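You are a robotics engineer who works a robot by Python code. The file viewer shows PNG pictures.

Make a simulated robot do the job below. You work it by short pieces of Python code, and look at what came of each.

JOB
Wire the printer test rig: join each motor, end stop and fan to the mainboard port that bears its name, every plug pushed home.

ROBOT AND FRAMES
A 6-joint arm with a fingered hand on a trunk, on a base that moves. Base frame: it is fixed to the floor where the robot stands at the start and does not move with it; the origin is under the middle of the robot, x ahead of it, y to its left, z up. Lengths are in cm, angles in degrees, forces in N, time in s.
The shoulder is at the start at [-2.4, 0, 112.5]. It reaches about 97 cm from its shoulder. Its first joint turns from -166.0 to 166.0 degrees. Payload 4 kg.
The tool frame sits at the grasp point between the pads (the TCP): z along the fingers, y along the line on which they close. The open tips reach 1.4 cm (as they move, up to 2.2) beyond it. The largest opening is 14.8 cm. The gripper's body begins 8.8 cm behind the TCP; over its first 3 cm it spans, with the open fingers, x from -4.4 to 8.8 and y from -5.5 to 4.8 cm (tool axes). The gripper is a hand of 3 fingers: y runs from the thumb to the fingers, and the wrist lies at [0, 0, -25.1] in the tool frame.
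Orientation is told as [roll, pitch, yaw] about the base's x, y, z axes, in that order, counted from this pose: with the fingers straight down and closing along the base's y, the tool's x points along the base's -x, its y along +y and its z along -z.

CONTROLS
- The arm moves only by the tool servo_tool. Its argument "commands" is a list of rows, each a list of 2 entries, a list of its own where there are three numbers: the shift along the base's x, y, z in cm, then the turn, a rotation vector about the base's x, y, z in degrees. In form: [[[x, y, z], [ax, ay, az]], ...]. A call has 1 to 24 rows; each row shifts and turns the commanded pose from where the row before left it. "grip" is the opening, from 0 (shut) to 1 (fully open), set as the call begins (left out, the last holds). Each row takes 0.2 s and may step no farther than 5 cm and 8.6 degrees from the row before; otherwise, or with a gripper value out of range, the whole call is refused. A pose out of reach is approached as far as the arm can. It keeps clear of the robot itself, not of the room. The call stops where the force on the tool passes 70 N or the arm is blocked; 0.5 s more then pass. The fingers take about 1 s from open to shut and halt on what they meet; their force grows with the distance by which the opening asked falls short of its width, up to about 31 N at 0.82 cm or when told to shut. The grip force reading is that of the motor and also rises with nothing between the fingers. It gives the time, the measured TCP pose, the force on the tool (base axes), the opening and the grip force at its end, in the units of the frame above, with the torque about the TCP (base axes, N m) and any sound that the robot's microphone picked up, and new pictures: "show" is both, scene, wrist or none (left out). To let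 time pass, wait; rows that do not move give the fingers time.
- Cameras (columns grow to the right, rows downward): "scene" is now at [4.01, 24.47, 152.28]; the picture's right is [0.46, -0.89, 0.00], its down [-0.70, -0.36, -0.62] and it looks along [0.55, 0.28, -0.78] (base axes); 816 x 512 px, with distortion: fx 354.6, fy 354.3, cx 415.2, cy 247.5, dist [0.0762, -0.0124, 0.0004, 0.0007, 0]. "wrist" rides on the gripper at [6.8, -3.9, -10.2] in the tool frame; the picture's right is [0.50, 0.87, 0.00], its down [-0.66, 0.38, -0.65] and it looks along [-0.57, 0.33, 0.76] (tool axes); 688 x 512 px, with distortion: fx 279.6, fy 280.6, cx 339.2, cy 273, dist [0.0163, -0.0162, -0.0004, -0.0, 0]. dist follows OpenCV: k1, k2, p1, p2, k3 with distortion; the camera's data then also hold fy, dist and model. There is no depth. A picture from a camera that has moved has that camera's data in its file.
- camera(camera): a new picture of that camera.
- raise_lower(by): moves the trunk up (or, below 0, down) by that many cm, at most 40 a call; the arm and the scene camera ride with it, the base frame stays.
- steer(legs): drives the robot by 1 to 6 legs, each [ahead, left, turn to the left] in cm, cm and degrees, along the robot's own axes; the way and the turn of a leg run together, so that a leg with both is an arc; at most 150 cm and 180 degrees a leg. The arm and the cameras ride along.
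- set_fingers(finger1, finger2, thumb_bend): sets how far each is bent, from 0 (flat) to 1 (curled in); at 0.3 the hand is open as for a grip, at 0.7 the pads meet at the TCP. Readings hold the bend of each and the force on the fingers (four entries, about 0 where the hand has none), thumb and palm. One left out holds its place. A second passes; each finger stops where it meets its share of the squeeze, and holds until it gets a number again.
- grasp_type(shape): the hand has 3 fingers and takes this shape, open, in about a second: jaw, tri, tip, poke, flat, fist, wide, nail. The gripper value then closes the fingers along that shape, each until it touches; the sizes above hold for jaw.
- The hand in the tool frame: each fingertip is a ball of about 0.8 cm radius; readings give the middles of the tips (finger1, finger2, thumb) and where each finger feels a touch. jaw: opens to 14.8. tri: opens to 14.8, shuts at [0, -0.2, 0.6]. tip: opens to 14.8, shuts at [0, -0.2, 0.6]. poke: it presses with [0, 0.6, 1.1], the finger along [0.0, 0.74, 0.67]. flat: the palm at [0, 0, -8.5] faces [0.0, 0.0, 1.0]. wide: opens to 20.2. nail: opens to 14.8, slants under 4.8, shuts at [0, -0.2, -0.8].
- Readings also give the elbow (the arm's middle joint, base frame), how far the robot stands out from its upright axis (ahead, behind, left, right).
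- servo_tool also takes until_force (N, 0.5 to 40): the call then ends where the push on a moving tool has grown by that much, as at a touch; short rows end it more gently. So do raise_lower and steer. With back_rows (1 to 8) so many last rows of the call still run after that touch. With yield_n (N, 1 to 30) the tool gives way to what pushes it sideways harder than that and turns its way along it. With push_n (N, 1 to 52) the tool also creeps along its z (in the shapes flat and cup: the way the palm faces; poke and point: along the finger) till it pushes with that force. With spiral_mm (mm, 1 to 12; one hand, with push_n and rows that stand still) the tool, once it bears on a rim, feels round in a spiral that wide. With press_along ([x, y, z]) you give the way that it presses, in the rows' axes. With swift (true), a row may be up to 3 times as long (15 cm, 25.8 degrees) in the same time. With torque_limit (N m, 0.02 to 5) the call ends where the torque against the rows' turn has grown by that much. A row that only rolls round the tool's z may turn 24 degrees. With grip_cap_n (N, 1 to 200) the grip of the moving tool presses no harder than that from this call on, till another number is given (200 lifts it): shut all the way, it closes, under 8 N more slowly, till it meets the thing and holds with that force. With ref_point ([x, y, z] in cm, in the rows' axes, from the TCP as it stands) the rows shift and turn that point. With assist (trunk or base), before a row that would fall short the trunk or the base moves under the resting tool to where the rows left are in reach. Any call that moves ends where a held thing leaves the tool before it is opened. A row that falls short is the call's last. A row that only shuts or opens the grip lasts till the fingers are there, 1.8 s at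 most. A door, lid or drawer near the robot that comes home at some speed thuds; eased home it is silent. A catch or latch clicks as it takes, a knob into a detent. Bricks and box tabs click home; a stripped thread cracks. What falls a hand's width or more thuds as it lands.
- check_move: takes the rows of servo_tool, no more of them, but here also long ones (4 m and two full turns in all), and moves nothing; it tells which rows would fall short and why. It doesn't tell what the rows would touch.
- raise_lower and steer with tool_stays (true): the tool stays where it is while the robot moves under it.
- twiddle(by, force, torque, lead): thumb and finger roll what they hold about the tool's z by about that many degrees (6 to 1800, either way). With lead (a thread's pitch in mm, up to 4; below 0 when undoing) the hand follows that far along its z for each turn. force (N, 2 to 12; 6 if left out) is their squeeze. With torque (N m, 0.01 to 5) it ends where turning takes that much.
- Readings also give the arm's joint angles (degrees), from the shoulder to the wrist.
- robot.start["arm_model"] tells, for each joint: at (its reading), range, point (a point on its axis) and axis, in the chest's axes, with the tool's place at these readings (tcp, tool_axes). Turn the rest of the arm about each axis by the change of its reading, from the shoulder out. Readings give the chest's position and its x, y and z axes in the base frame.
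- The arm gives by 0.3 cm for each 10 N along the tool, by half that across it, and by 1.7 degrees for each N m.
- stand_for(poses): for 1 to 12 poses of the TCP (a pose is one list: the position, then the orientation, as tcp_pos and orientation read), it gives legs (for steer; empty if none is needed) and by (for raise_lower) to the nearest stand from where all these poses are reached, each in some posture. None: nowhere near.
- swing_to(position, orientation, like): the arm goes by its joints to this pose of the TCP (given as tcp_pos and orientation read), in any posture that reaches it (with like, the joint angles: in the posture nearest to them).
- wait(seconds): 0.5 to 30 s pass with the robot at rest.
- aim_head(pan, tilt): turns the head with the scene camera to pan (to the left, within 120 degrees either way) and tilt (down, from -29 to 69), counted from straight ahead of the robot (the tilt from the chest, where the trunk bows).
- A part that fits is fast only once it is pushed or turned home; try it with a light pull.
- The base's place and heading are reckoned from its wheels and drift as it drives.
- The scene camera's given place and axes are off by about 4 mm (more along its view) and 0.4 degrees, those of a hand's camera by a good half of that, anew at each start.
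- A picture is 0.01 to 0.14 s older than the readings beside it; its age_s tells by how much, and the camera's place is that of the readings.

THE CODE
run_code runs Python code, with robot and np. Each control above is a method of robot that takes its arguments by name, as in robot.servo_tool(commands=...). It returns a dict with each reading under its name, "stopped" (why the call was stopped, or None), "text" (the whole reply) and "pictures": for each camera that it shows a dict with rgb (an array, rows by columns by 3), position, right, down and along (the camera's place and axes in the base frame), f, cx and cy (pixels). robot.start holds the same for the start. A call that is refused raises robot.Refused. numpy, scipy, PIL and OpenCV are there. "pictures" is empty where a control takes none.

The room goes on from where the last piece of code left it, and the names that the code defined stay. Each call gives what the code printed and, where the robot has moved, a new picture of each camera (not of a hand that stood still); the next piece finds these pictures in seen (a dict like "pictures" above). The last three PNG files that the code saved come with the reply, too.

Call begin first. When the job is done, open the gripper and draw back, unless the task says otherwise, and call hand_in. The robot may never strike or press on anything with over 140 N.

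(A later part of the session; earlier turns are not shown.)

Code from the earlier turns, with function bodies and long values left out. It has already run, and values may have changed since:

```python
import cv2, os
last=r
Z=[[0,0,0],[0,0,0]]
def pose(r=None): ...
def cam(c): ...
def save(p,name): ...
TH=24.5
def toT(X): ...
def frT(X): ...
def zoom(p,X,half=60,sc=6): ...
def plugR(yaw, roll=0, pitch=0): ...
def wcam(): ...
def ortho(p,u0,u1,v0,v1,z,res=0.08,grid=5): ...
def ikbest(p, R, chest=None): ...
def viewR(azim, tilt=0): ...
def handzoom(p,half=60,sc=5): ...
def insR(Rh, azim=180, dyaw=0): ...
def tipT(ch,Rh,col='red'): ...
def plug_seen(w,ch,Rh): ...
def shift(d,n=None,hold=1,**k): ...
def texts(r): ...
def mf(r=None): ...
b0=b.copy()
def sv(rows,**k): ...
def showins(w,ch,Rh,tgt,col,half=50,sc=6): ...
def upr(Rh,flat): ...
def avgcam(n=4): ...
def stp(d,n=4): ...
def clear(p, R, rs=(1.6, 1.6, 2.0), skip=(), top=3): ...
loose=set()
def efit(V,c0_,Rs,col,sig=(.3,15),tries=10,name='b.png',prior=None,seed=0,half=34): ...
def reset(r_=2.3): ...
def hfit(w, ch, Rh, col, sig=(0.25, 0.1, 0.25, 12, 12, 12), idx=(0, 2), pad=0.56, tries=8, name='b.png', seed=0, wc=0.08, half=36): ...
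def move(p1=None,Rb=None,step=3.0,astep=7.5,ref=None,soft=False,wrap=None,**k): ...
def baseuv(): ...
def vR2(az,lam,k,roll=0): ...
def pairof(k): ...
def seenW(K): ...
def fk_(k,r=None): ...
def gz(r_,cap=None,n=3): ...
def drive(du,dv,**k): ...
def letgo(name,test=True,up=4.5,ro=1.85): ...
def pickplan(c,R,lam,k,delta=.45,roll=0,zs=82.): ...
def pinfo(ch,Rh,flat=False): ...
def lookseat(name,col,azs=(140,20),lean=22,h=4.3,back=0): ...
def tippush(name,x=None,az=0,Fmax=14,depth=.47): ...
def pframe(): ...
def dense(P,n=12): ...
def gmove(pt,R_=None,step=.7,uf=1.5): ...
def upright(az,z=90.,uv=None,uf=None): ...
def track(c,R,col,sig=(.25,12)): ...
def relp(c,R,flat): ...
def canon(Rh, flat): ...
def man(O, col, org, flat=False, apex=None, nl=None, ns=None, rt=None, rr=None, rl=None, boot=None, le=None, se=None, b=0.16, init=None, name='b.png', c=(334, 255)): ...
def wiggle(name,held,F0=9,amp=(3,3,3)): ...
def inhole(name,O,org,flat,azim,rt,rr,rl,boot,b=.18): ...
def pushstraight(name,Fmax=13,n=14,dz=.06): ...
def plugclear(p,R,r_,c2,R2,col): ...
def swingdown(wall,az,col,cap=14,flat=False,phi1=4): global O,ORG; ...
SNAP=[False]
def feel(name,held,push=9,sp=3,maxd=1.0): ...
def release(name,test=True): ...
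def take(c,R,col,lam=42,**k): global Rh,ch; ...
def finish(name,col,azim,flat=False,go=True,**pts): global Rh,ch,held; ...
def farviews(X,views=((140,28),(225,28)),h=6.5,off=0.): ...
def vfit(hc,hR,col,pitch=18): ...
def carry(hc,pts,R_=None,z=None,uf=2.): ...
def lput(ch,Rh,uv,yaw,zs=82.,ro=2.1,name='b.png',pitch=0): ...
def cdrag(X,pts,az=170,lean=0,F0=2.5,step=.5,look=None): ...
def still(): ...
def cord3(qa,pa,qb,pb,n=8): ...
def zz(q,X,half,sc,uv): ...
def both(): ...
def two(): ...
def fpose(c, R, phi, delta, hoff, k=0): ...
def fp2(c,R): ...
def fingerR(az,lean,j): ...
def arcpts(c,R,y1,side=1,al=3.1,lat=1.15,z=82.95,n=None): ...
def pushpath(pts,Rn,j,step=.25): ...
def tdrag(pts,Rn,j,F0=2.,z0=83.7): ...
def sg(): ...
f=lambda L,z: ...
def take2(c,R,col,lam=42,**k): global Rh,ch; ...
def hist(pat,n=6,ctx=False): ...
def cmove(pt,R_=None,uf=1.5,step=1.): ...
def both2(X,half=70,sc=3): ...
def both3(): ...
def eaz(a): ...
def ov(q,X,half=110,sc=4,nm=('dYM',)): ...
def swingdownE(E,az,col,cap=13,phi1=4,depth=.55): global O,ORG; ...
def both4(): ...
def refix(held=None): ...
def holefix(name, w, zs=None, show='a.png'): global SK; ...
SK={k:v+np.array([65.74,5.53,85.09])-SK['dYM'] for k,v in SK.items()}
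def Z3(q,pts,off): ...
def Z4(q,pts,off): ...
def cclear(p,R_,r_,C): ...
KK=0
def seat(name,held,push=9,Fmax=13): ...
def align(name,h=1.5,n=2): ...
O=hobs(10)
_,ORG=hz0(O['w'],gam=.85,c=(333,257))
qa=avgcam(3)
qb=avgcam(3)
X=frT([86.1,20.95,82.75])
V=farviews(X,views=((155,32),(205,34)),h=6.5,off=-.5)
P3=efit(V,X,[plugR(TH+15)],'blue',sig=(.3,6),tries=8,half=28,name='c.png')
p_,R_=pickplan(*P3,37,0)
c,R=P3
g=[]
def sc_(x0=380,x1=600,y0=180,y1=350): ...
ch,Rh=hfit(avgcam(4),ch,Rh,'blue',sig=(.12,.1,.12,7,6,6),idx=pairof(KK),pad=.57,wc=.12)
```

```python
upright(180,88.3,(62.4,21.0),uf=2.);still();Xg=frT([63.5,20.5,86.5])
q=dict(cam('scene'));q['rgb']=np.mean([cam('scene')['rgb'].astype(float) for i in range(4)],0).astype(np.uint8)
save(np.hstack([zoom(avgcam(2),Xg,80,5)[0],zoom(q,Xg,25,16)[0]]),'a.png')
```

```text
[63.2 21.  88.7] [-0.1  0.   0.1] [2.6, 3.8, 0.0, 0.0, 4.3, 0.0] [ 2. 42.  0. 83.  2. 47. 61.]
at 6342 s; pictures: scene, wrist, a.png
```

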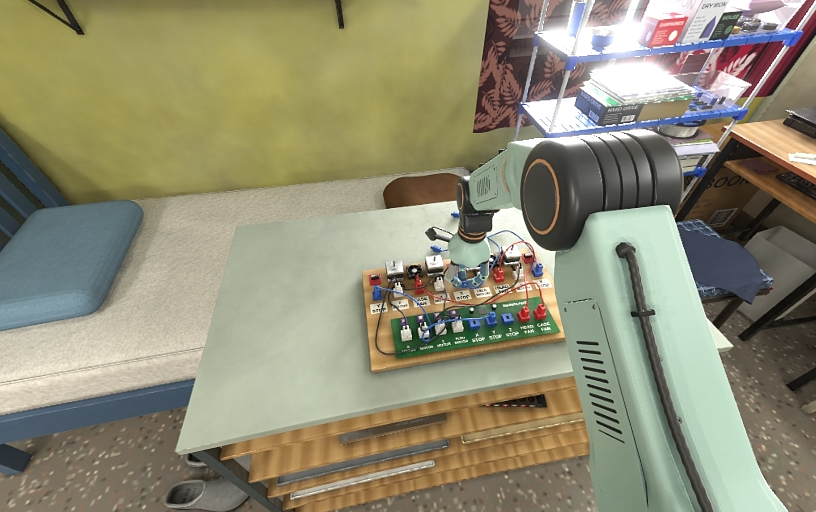

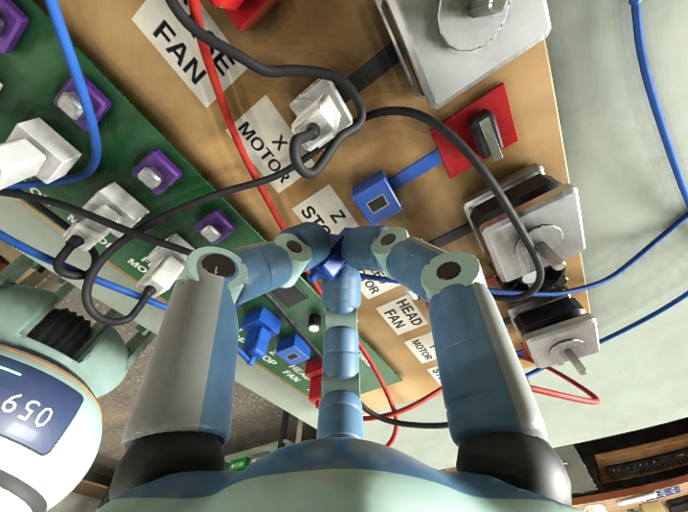

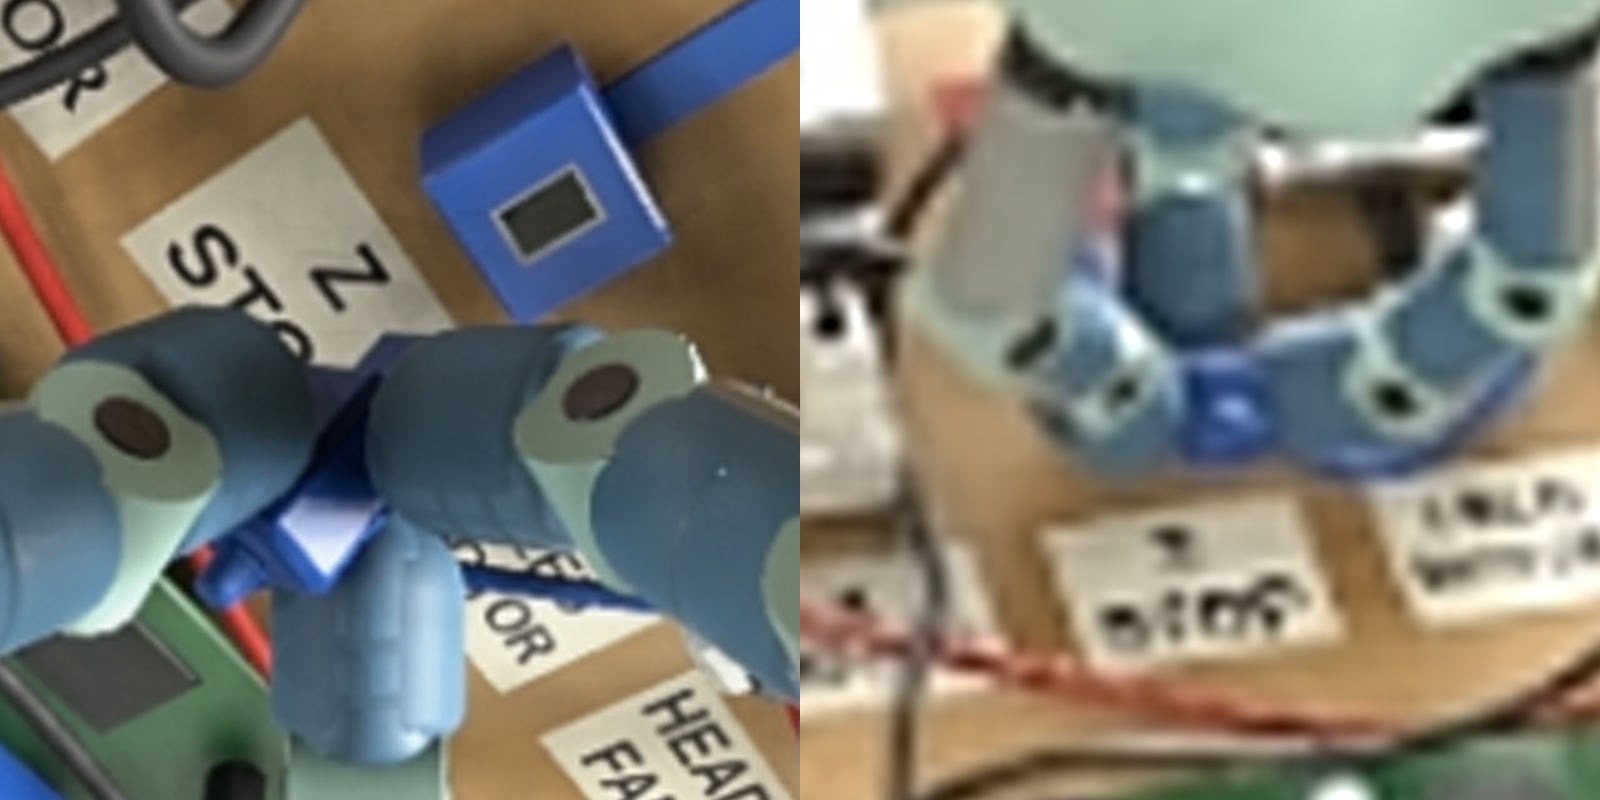

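```python
holefix('dZS',avgcam(2));swingdown('dZS',180,'blue',cap=12)
```

```text
hole dZS [65.66 20.93 85.09] score 0.95 moved [ 0.   -0.02  0.  ]
delta,hoff,phi 0.38 0.25 49
wall at 1.72 nominal 1.79 height 1.1 0.96
[(0.1, 0.0, 3.8, 1.1), (1.2, 0.3, 4.6, 1.2), (1.1, 0.6, 4.9, 0.7), (1.0, -0.2, 5.1, 0.6), (1.2, -0.1, 5.7, 1.4), (1.4, -0.0, 5.6, 1.1), (1.4, -0.2, 5.8, 1.2), (1.3, 0.0, 5.7, 1.1)]
tips [[0.6, -0.01, 0.33], [-0.47, 1.26, 0.44], [-0.68, -1.14, 0.61]] touch [[-0.18, 0.13, 0.33], [-0.37, 0.56, 0.65], [-0.63, -0.53, 0.56]] ff [1.0, 4.5, 4.6] gf 4.8 F [ 0.2 -0.8 -0.6]
-19.0 {'c': [-0.79, 0.11, 0.9], 'phi': 3.2, 'yaw': 4.1, 'roll': -5.1}
-16.0 {'c': [-0.81, 0.11, 0.93], 'phi': -2.4, 'yaw': 9.7, 'roll': -5.9}
-16.0 {'c': [-0.8, 0.13, 1.0], 'phi': 5.4, 'yaw': 0.2, 'roll': -4.0}
pinch in plug [[-0.36, -1.21, 0.24], [-0.37, 1.21, 0.23]]
tips [[0.44, -0.01, 0.19], [-0.35, 1.23, 0.45], [-0.68, -1.14, 0.61]] touch [[-0.04, 0.11, 0.42], [-0.33, 0.67, 0.48], [-0.59, -0.62, 0.68]] ff [3.2, 7.2, 7.6] gf 7.9 F [-0.  -0.2 -0.4]
[[-0.09, 0.08, 0.4], [-0.32, 0.64, 0.52], [-0.56, -0.59, 0.62]] [[0.44, -0.01, 0.19], [-0.35, 1.23, 0.45], [-0.68, -1.14, 0.61]] [3.2 7.2 7.6]
at 6366 s; pictures: scene, wrist, c.png, b.png, a.png
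```

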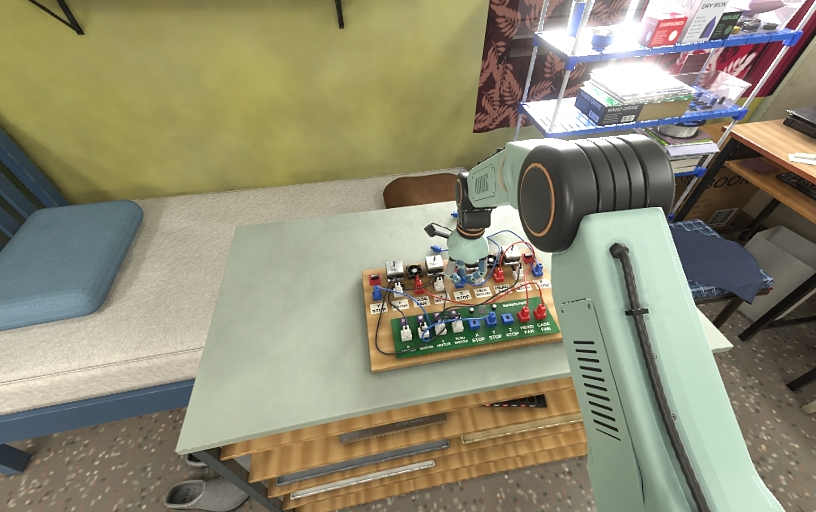

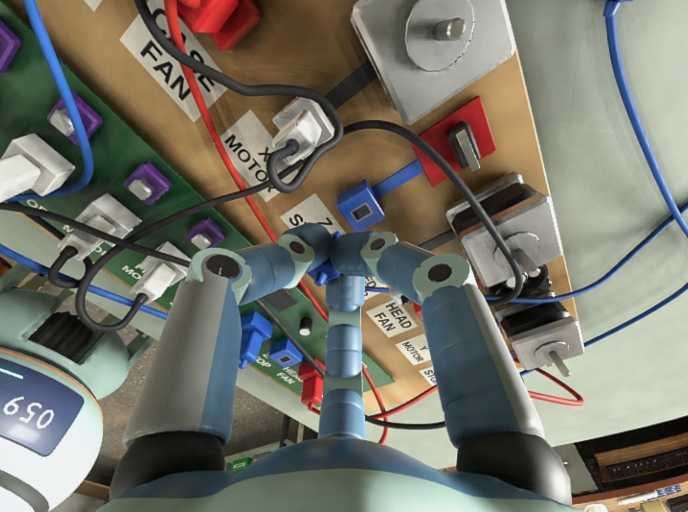

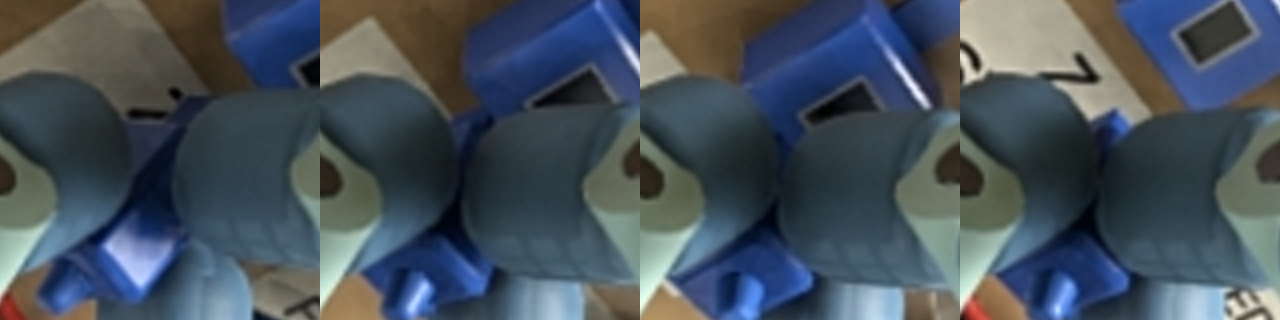

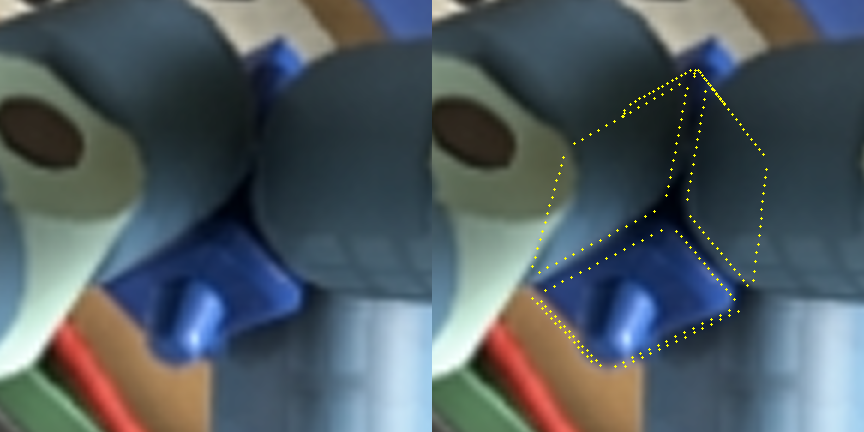

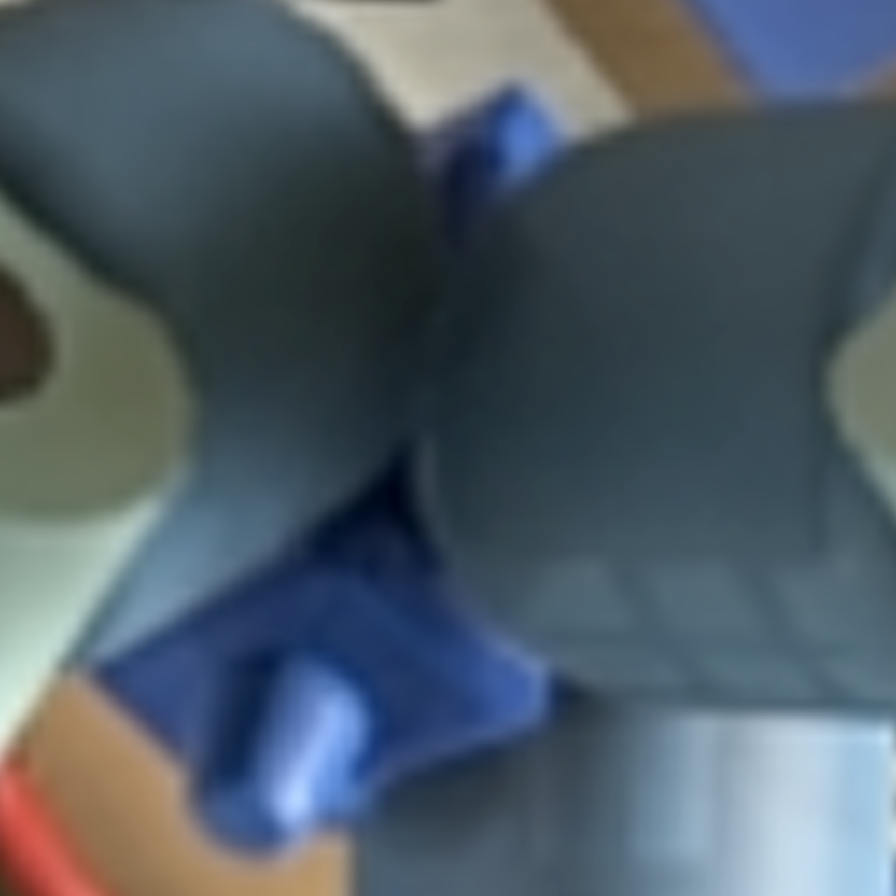

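```python
ch,Rh=man(O,'blue',ORG,False,c=(333,257),name='c.png',apex=(517,80),nl=(437,128),ns=(562,140),rt=(358,575),rr=(497,708),rl=(110,672),boot=(290,702),le=(420,755),se=(152,728))
print(np.round(pinfo(ch,Rh),2));held=(ch,Rh,'blue');K=tipT(ch,Rh,'blue')
Ri=insR(upr(Rh,False),0);pf=frT(SK['dZS']-[0,0,.8])-Ri@K
print(clear(pf,Ri,(.5,1.3,1.3),skip=('dZS',),top=3),clear(pf,Ri,(1.8,)*3,skip=('dZS',),top=2),ikbest(pf,Ri))
p_,R_=pose();gmove(toT(p_+R_@K)*[1,1,0]+[0,0,SK['dZS'][2]+2.],step=.5);gmove(SK['dZS']+[0,0,2.],Ri,step=.4);e=align('dZS')
shift(frT([-e[0],-e[1],.28-e[2]]),n=4,hold=3);w=avgcam(3);print((toT(seenW(K))-SK['dZS']).round(2),mf().round(1));fk_(0)
save(np.hstack([zoom(w,plug_seen(w,ch,Rh)[0],44,8)[0],showins(w,ch,Rh,frT(SK['dZS']),'blue',44,8)]),'b.png')
```

```text
4.5 {'c': [-0.75, 0.1, 1.06], 'phi': 14.2, 'yaw': -0.2, 'roll': -8.9} tip [-0.3   0.1   2.86] T [[-0.48, -0.1, 0.81], [-0.42, -0.61, 0.47], [-0.38, 0.64, 0.4]] sd [0.03 0.02 0.05 0.64 0.72 1.99] [-0.0, 0.5, -0.5, -1.1, 1.2, 0.9, -1.5, 0.5, 0.6, -0.4, -0.3, 0.5, -0.4, -0.6, 0.3, 0.9, -0.1, -0.2, -0.1, 0.2, 0.0, 0.3, -0.1]
[ 0.46  0.37 14.09]
[(0.99, 'dZSstop', 'f13'), (1.13, 'dXMplug', 'th3'), (1.41, 'dFMplug', 'f23')] [(0.36, 'dZSstop', 'f12'), (0.78, 'dXMplug', 'th3')] (array([ 2., 61.,  0., 49.,  2., 77., 67.]), True)
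[63.83 21.04 87.09] True [-0.4  0.1 -0.1] []
[65.66 20.93 87.09] True [ 0.1 -0.1  0.1] []
hole dZS [65.6  20.95 85.09] score 0.94 moved [-0.06  0.02  0.  ]
[ 0.1  -0.01  1.88]
hole dZS [65.56 20.91 85.09] score 0.94 moved [-0.04 -0.04  0.  ]
[0.13 0.02 1.67]
hole dZS [65.68 20.95 85.09] score 0.94 moved [0.12 0.04 0.  ]
[-0.04 -0.06  1.52] [-0.2 -0.3  0. ]
[-0.18 -0.07  0.16] [ 0.1 -0.1  0. ]
tips [[0.44, -0.01, 0.19], [-0.35, 1.23, 0.45], [-0.68, -1.14, 0.61]] touch [[-0.07, 0.11, 0.41], [-0.35, 0.64, 0.55], [-0.64, -0.57, 0.58]] ff [3.4, 7.2, 7.5] gf 8.7 F [ 0.1 -0.1  0. ]
at 6374 s; pictures: scene, wrist, c.png, b.png
```

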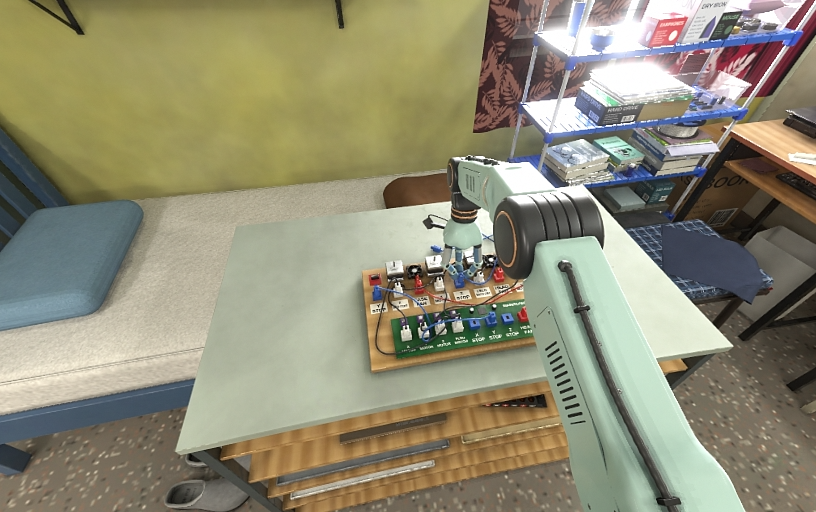

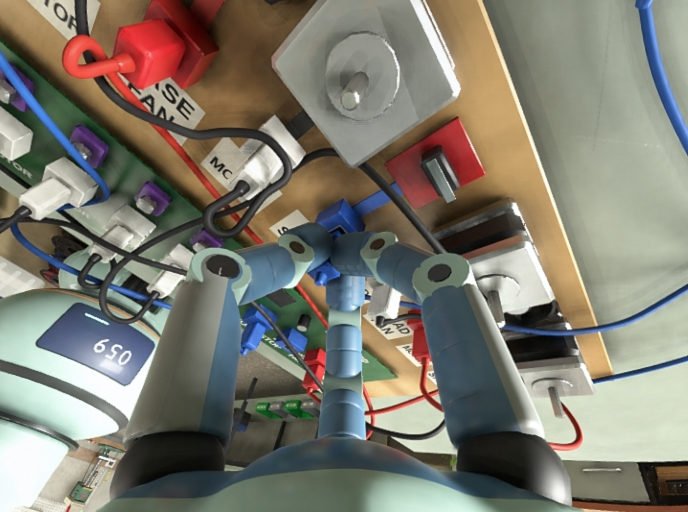

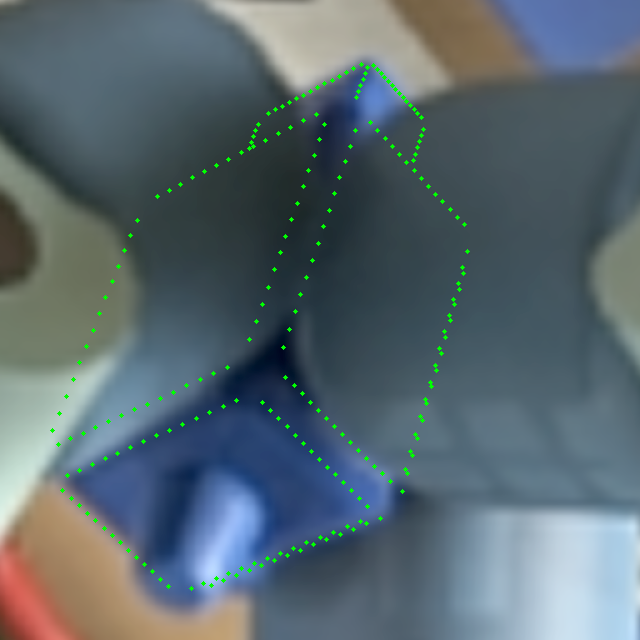

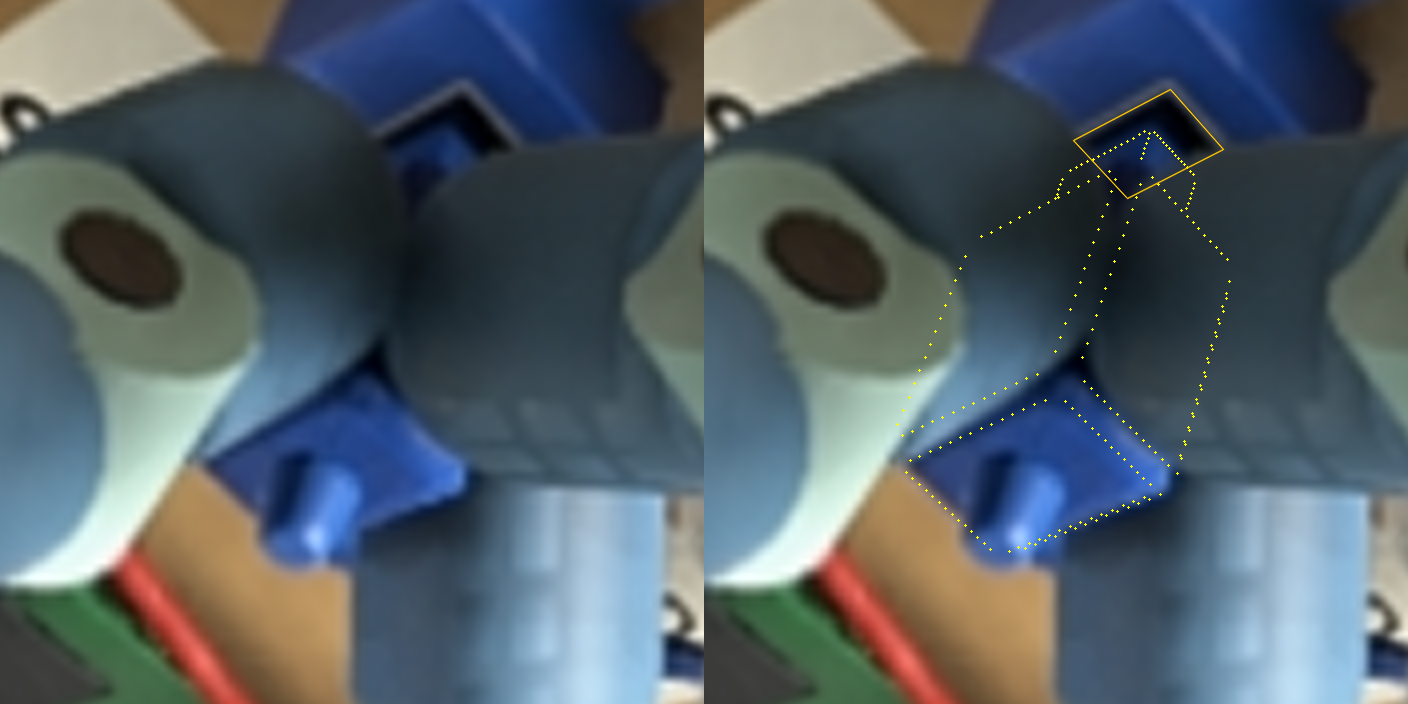

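```python
def touchlook():
    for i in range(9):
        F=stp([0,0,-.07],3)
        if F[2]>1.5: break
    w=avgcam(2);return F,zoom(w,plug_seen(w,ch,Rh)[0],36,8)[0]
def spiral(name,mm=2):
    r=sv([Z]*4,push_n=9,spiral_mm=mm,press_along=[0,0,-1.]);print(texts(r));SNAP[0]=any('heard: snap' in t for t in texts(r))
    r=sv([Z]*3);SNAP[0]|=any('heard: snap' in t for t in texts(r));print((toT(seenW(K))-SK[name]).round(2),mf().round(1));fk_(0);w=wcam();return zoom(w,plug_seen(w,ch,Rh)[0],36,8)[0]
stp([.1,.02,0],3);F,im=touchlook();print(F.round(1),(toT(seenW(K))-SK['dZS']).round(2))
im2=spiral('dZS');save(np.hstack([im,im2]),'a.png')
```

```text
[-0.1 -0.3  1.6] [-0.06  0.1  -0.02]
['stopped in row 4: it sank and bears again, or is held from two sides; the commanded pose is now the measured one']
[ 0.24  0.13 -0.66] [-0.6 -0.5  1.9]
tips [[0.25, -0.04, 0.14], [-0.23, 1.18, 0.49], [-0.58, -1.05, 0.54]] touch [[-0.24, 0.0, 0.28], [-0.32, 0.65, 0.51], [-0.58, -0.53, 0.44]] ff [6.3, 10.8, 11.6] gf 12.3 F [-0.6 -0.5  1.9]
at 6385 s; pictures: scene, wrist, a.png
```

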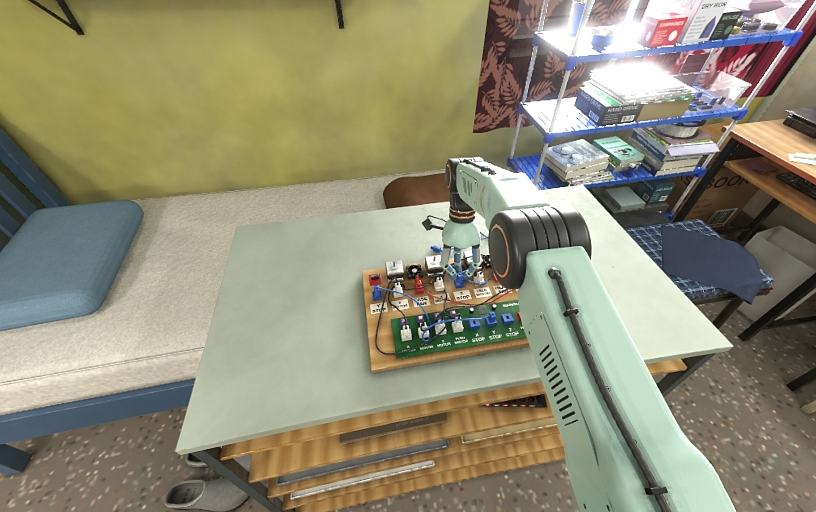

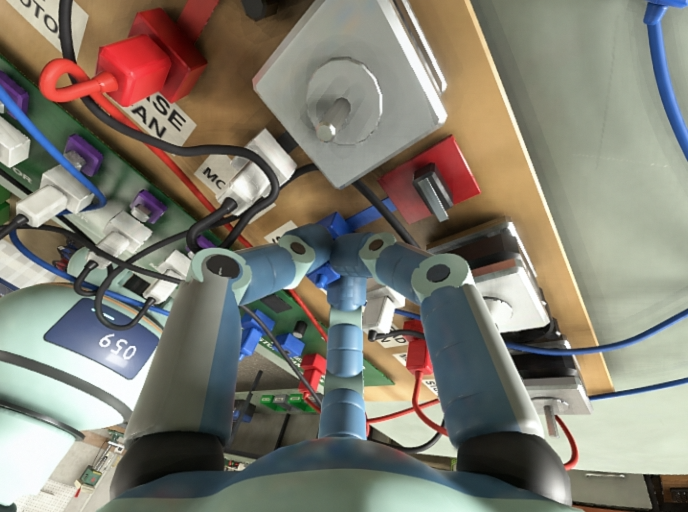

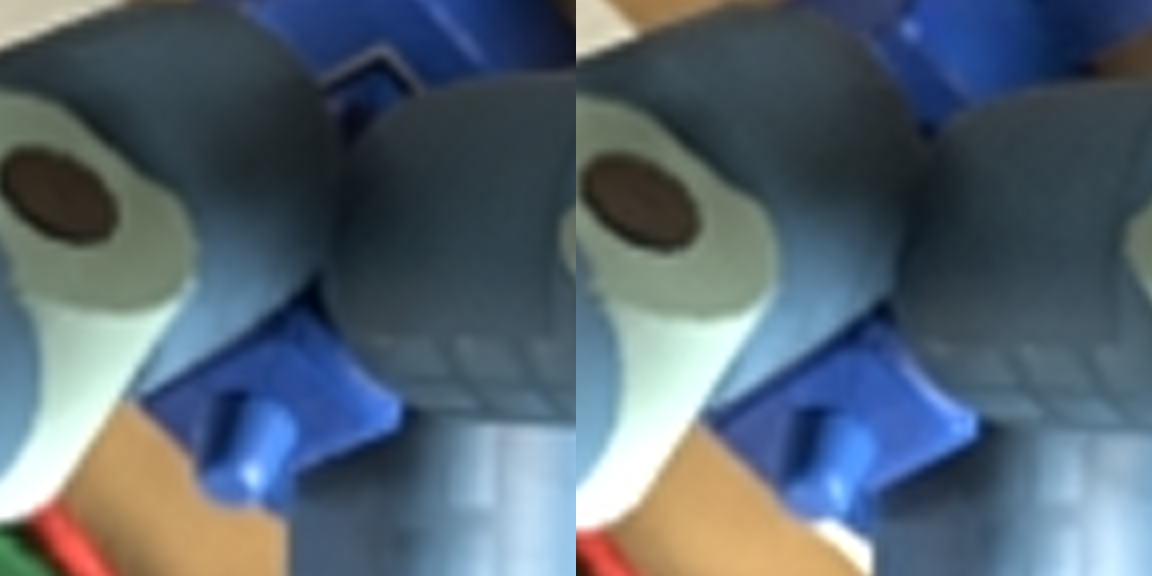

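```python
stp([-.1,-.05,0],2);sn=pushstraight('dZS',12);print((toT(seenW(K))-SK['dZS']).round(2));save(handzoom(wcam(),44,8),'a.png')
```

```text
[[0.7, -0.3, 4.2], [-0.9, 0.1, 5.3], [0.1, 0.2, 6.0], [0.1, 0.3, 6.1], [0.1, -0.4, 6.4], [1.1, -0.3, 6.6], [0.6, -0.5, 8.3], [1.7, -0.3, 8.7], [1.6, -1.3, 10.3], [2.5, -0.7, 11.6], [1.9, -1.0, 11.9], [2.3, -1.0, 12.6]] snap False
tips [[0.25, -0.04, 0.14], [-0.19, 1.1, 0.5], [-0.58, -1.05, 0.54]] touch [[-0.15, -0.03, 0.21], [-0.31, 0.65, 0.51], [-0.52, -0.46, 0.51]] ff [8.1, 12.4, 12.9] gf 11.5 F [ 2.3 -1.  12.6]
[ 0.12  0.12 -0.86]
at 6394 s; pictures: scene, wrist, a.png
```

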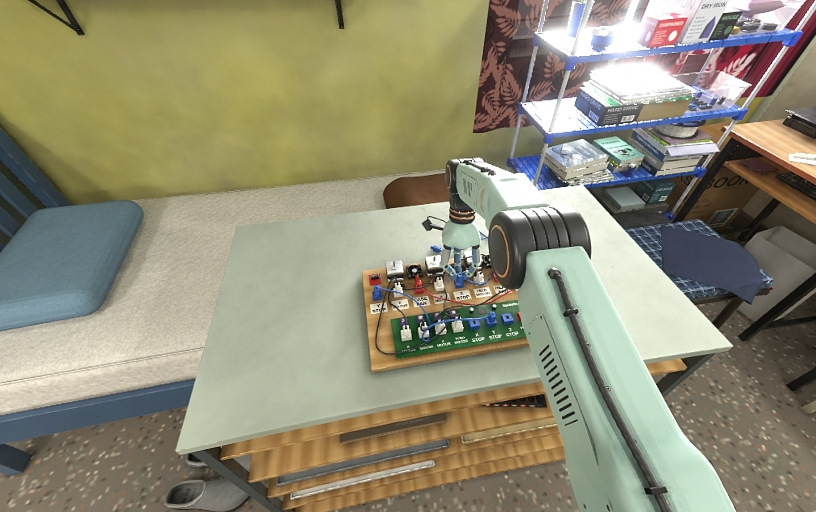

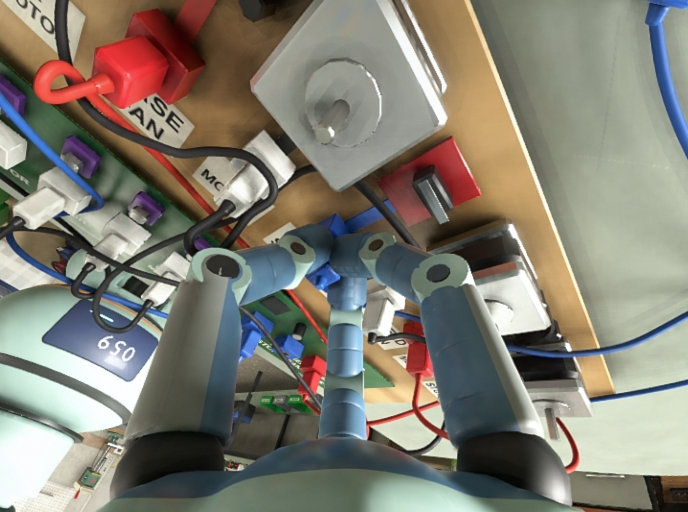

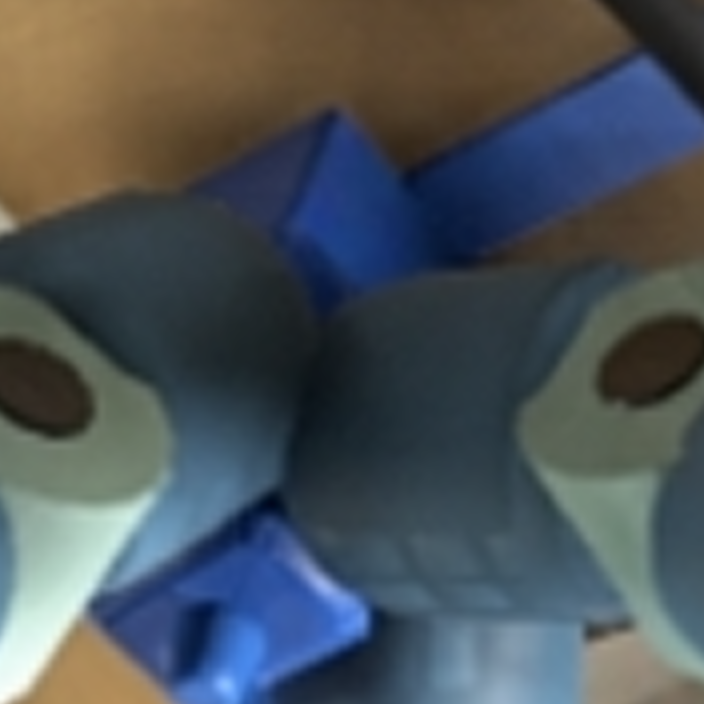

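```python
F=mf();stp([F[0]*.03,F[1]*.03,(F[2]-2)/30],3);print(mf().round(1),texts(last));letgo('dZS',test=False,ro=1.7);loose.add('dZS');shift([0,0,1.5],n=2);reset(2.8)
V,x=lookseat('dZS','blue',azs=(150,235),lean=24,h=5.3); print(x)
```

```text
[-0.2 -0.1  6.7] []
tips [[1.67, 0.12, 0.62], [-0.85, 1.49, 0.57], [-0.84, -1.45, 0.56]] touch [] ff [0.0, 0.1, 0.0] gf 0.0 F [-0.3 -0.2  0.6]
up None [0.1, 0.0, 0.0, 0.0, 0.0, 0.0]
seat dZS [(-78, [0.51, -0.03, 0.2, -0.04, 0.04]), (-78, [0.51, -0.04, 0.19, -0.03, 0.04]), (-76, [0.52, -0.0, 0.21, -0.01, 0.02])]
[ 0.51 -0.03  0.2  -0.04  0.04]
at 6409 s; pictures: scene, wrist, b.png
```

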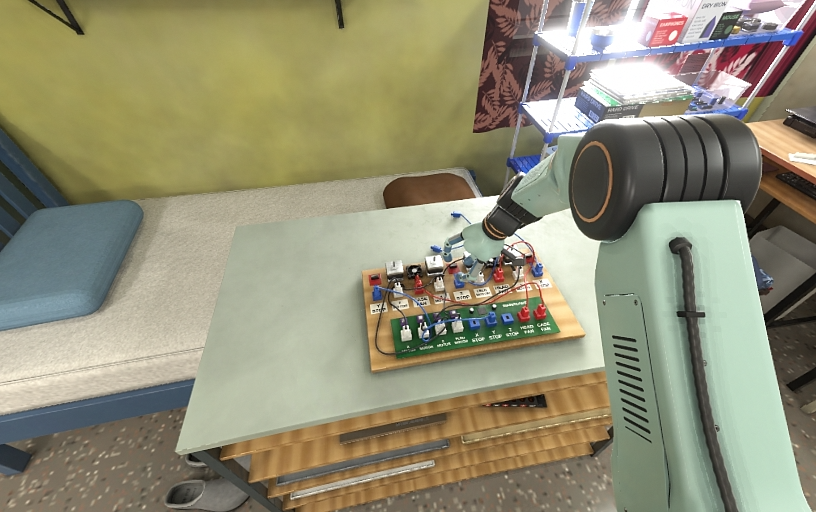

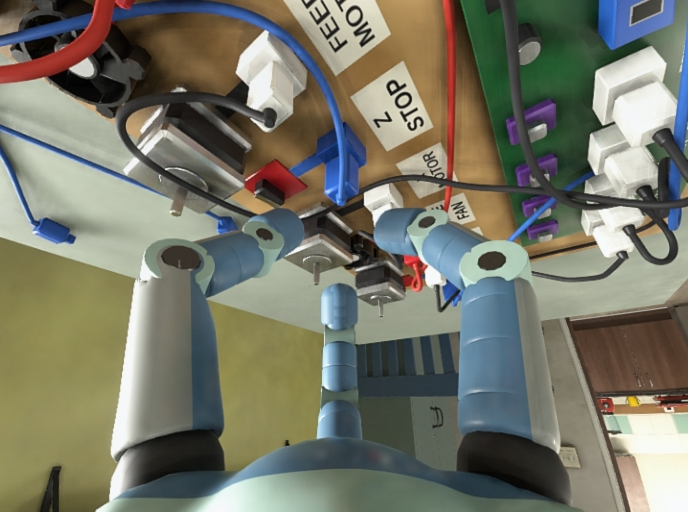

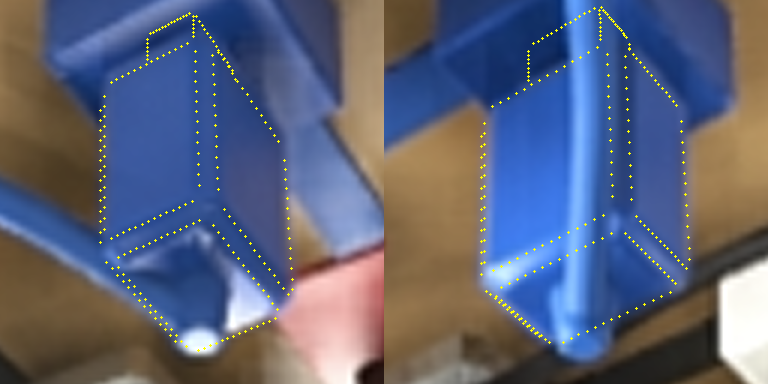

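```python
print(SK['dZS'].round(2),b0.round(2))
if np.linalg.norm(SK['dZS']-[65.65,20.95,85.09])>.2: d=np.array([65.65,20.95,85.09])-SK['dZS'];SK={k:v+d for k,v in SK.items()};b0[:2]=SK['pXS'][:2];print('restored')
shift([0,0,3],n=3);sn=tippush('dZS',x,az=180,Fmax=16);print(sn)
```

```text
[65.68 20.95 85.09] [53.18 20.95 85.69  0.    3.9   5.2  12.5   0.   85.11]
[0.2, 0.7, 0.8, 2.6, 4.8, 6.7, 7.4, 'snap', 7.4, 8.6, 10.9] [0.06 0.22 3.08] [ 0.  -0.2 10.9]
True
at 6430 s; pictures: scene, wrist, a.png
```

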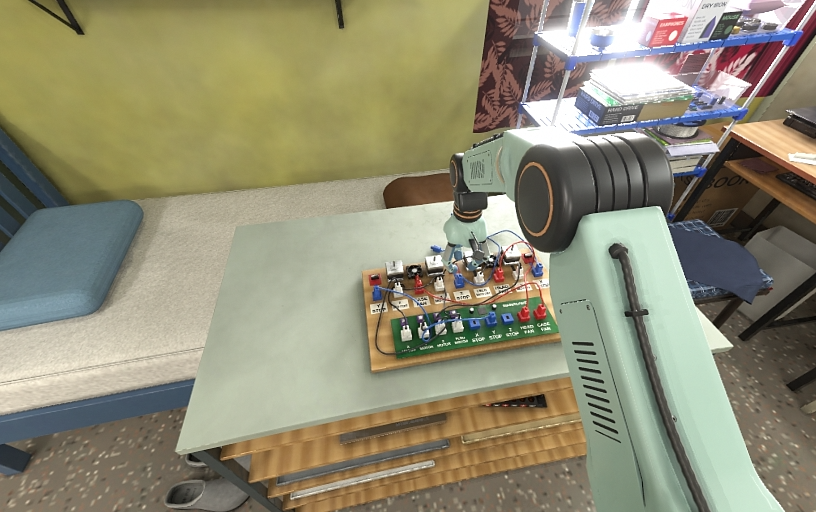

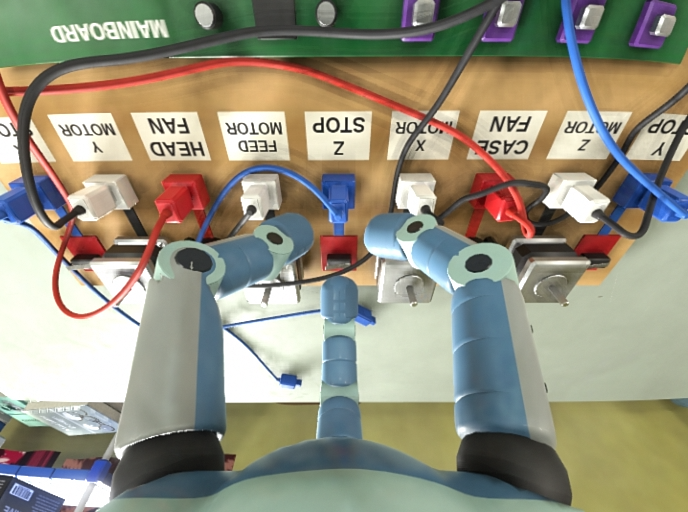

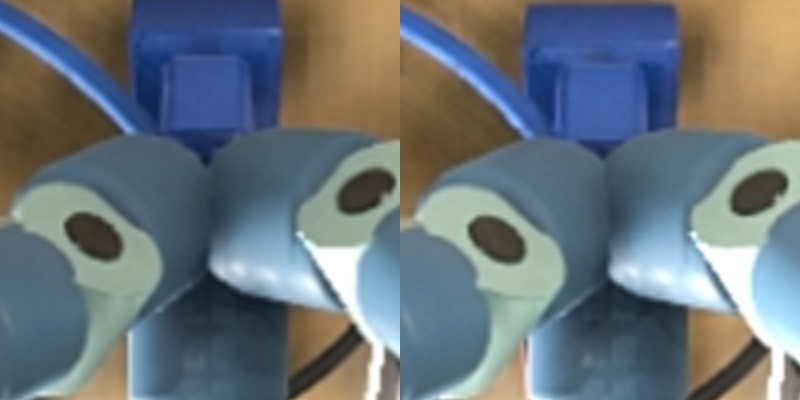

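```python
gz(2.8,200);move(frT([60,21,99]),viewR(180,10),step=3);Xc=frT(SK['pXS']+[0,-1,2.5])
move(frT([55,19,98]),viewR(180,18),step=3);qa=avgcam(3);holefix('pZS',qa);move(frT([54,17,97]),viewR(260,22),step=3);qb=avgcam(3)
save(np.hstack([zoom(q,Xc,110,4)[0] for q in (qa,qb)]),'a.png')
move(frT([62,18,101]),viewR(200,15),step=3);move(frT([78,15,99]),viewR(180,26),step=3);w=avgcam(3);save(ortho(w,72,98,-4,30,82.4,res=.035),'b.png')
```

```text
hole pZS [53.22 12.99 85.67] score 0.95 moved [ 0.04 -0.16  0.  ]
Traceback (most recent call last):
  File "code667", line 2, in <module>
    move(frT([55,19,98]),viewR(180,18),step=3);qa=avgcam(3);holefix('pZS',qa);move(frT([54,17,97]),viewR(260,22),step=3);qb=avgcam(3)
                                                                              ~~~~^^^^^^^^^^^^^^^^^^^^^^^^^^^^^^^^^^^^^^
  File "code302", line 13, in move
    raise Halt('infeasible %s'%why)
Halt: infeasible [('joint', 6, array([  17.,   26.,    0.,  103.,   32.,   51., -178.])), ('joint', 6, array([ 16.,  26.,   0., 104.,  31.,  50., 175.]))]
at 6433 s; pictures: scene, wrist
```

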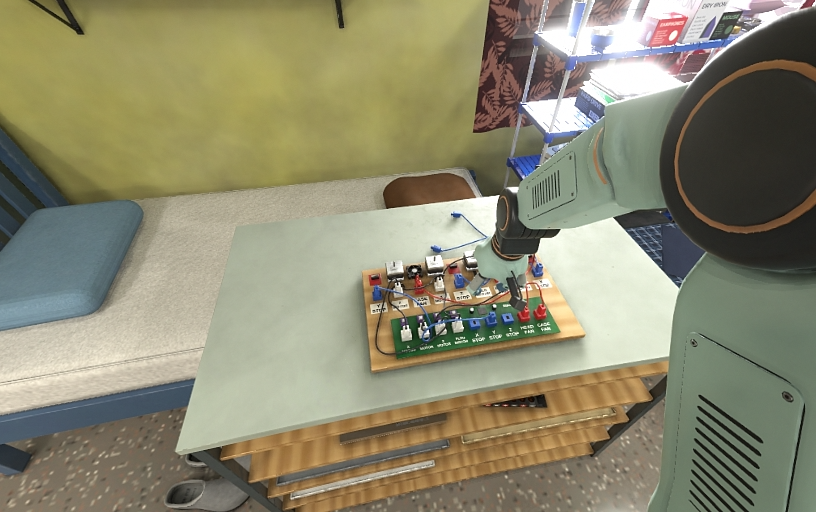

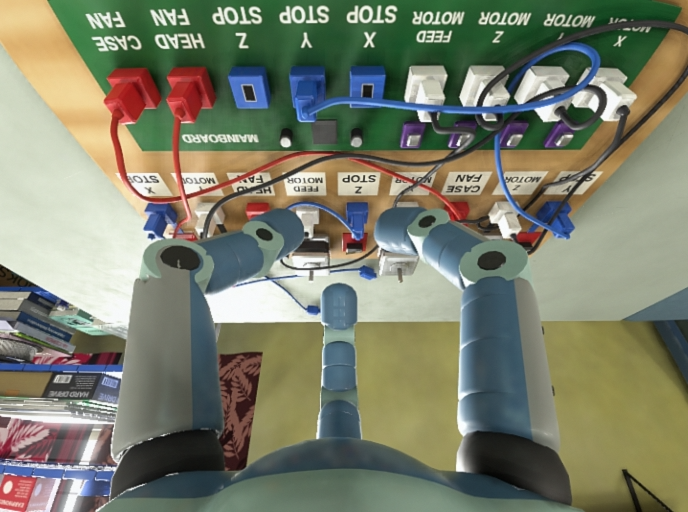

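```python
move(frT([57,20,99]),viewR(180,-12),step=3);qb=avgcam(3)
save(np.hstack([zoom(q,Xc,110,4)[0] for q in (qa,qb)]),'a.png')
move(frT([62,18,101]),viewR(180,15),step=3);move(frT([78,15,99]),viewR(180,26),step=3);w=avgcam(3);save(ortho(w,72,98,-4,30,82.4,res=.035),'b.png')
```

```text
at 6437 s; pictures: scene, wrist, a.png, b.png
```

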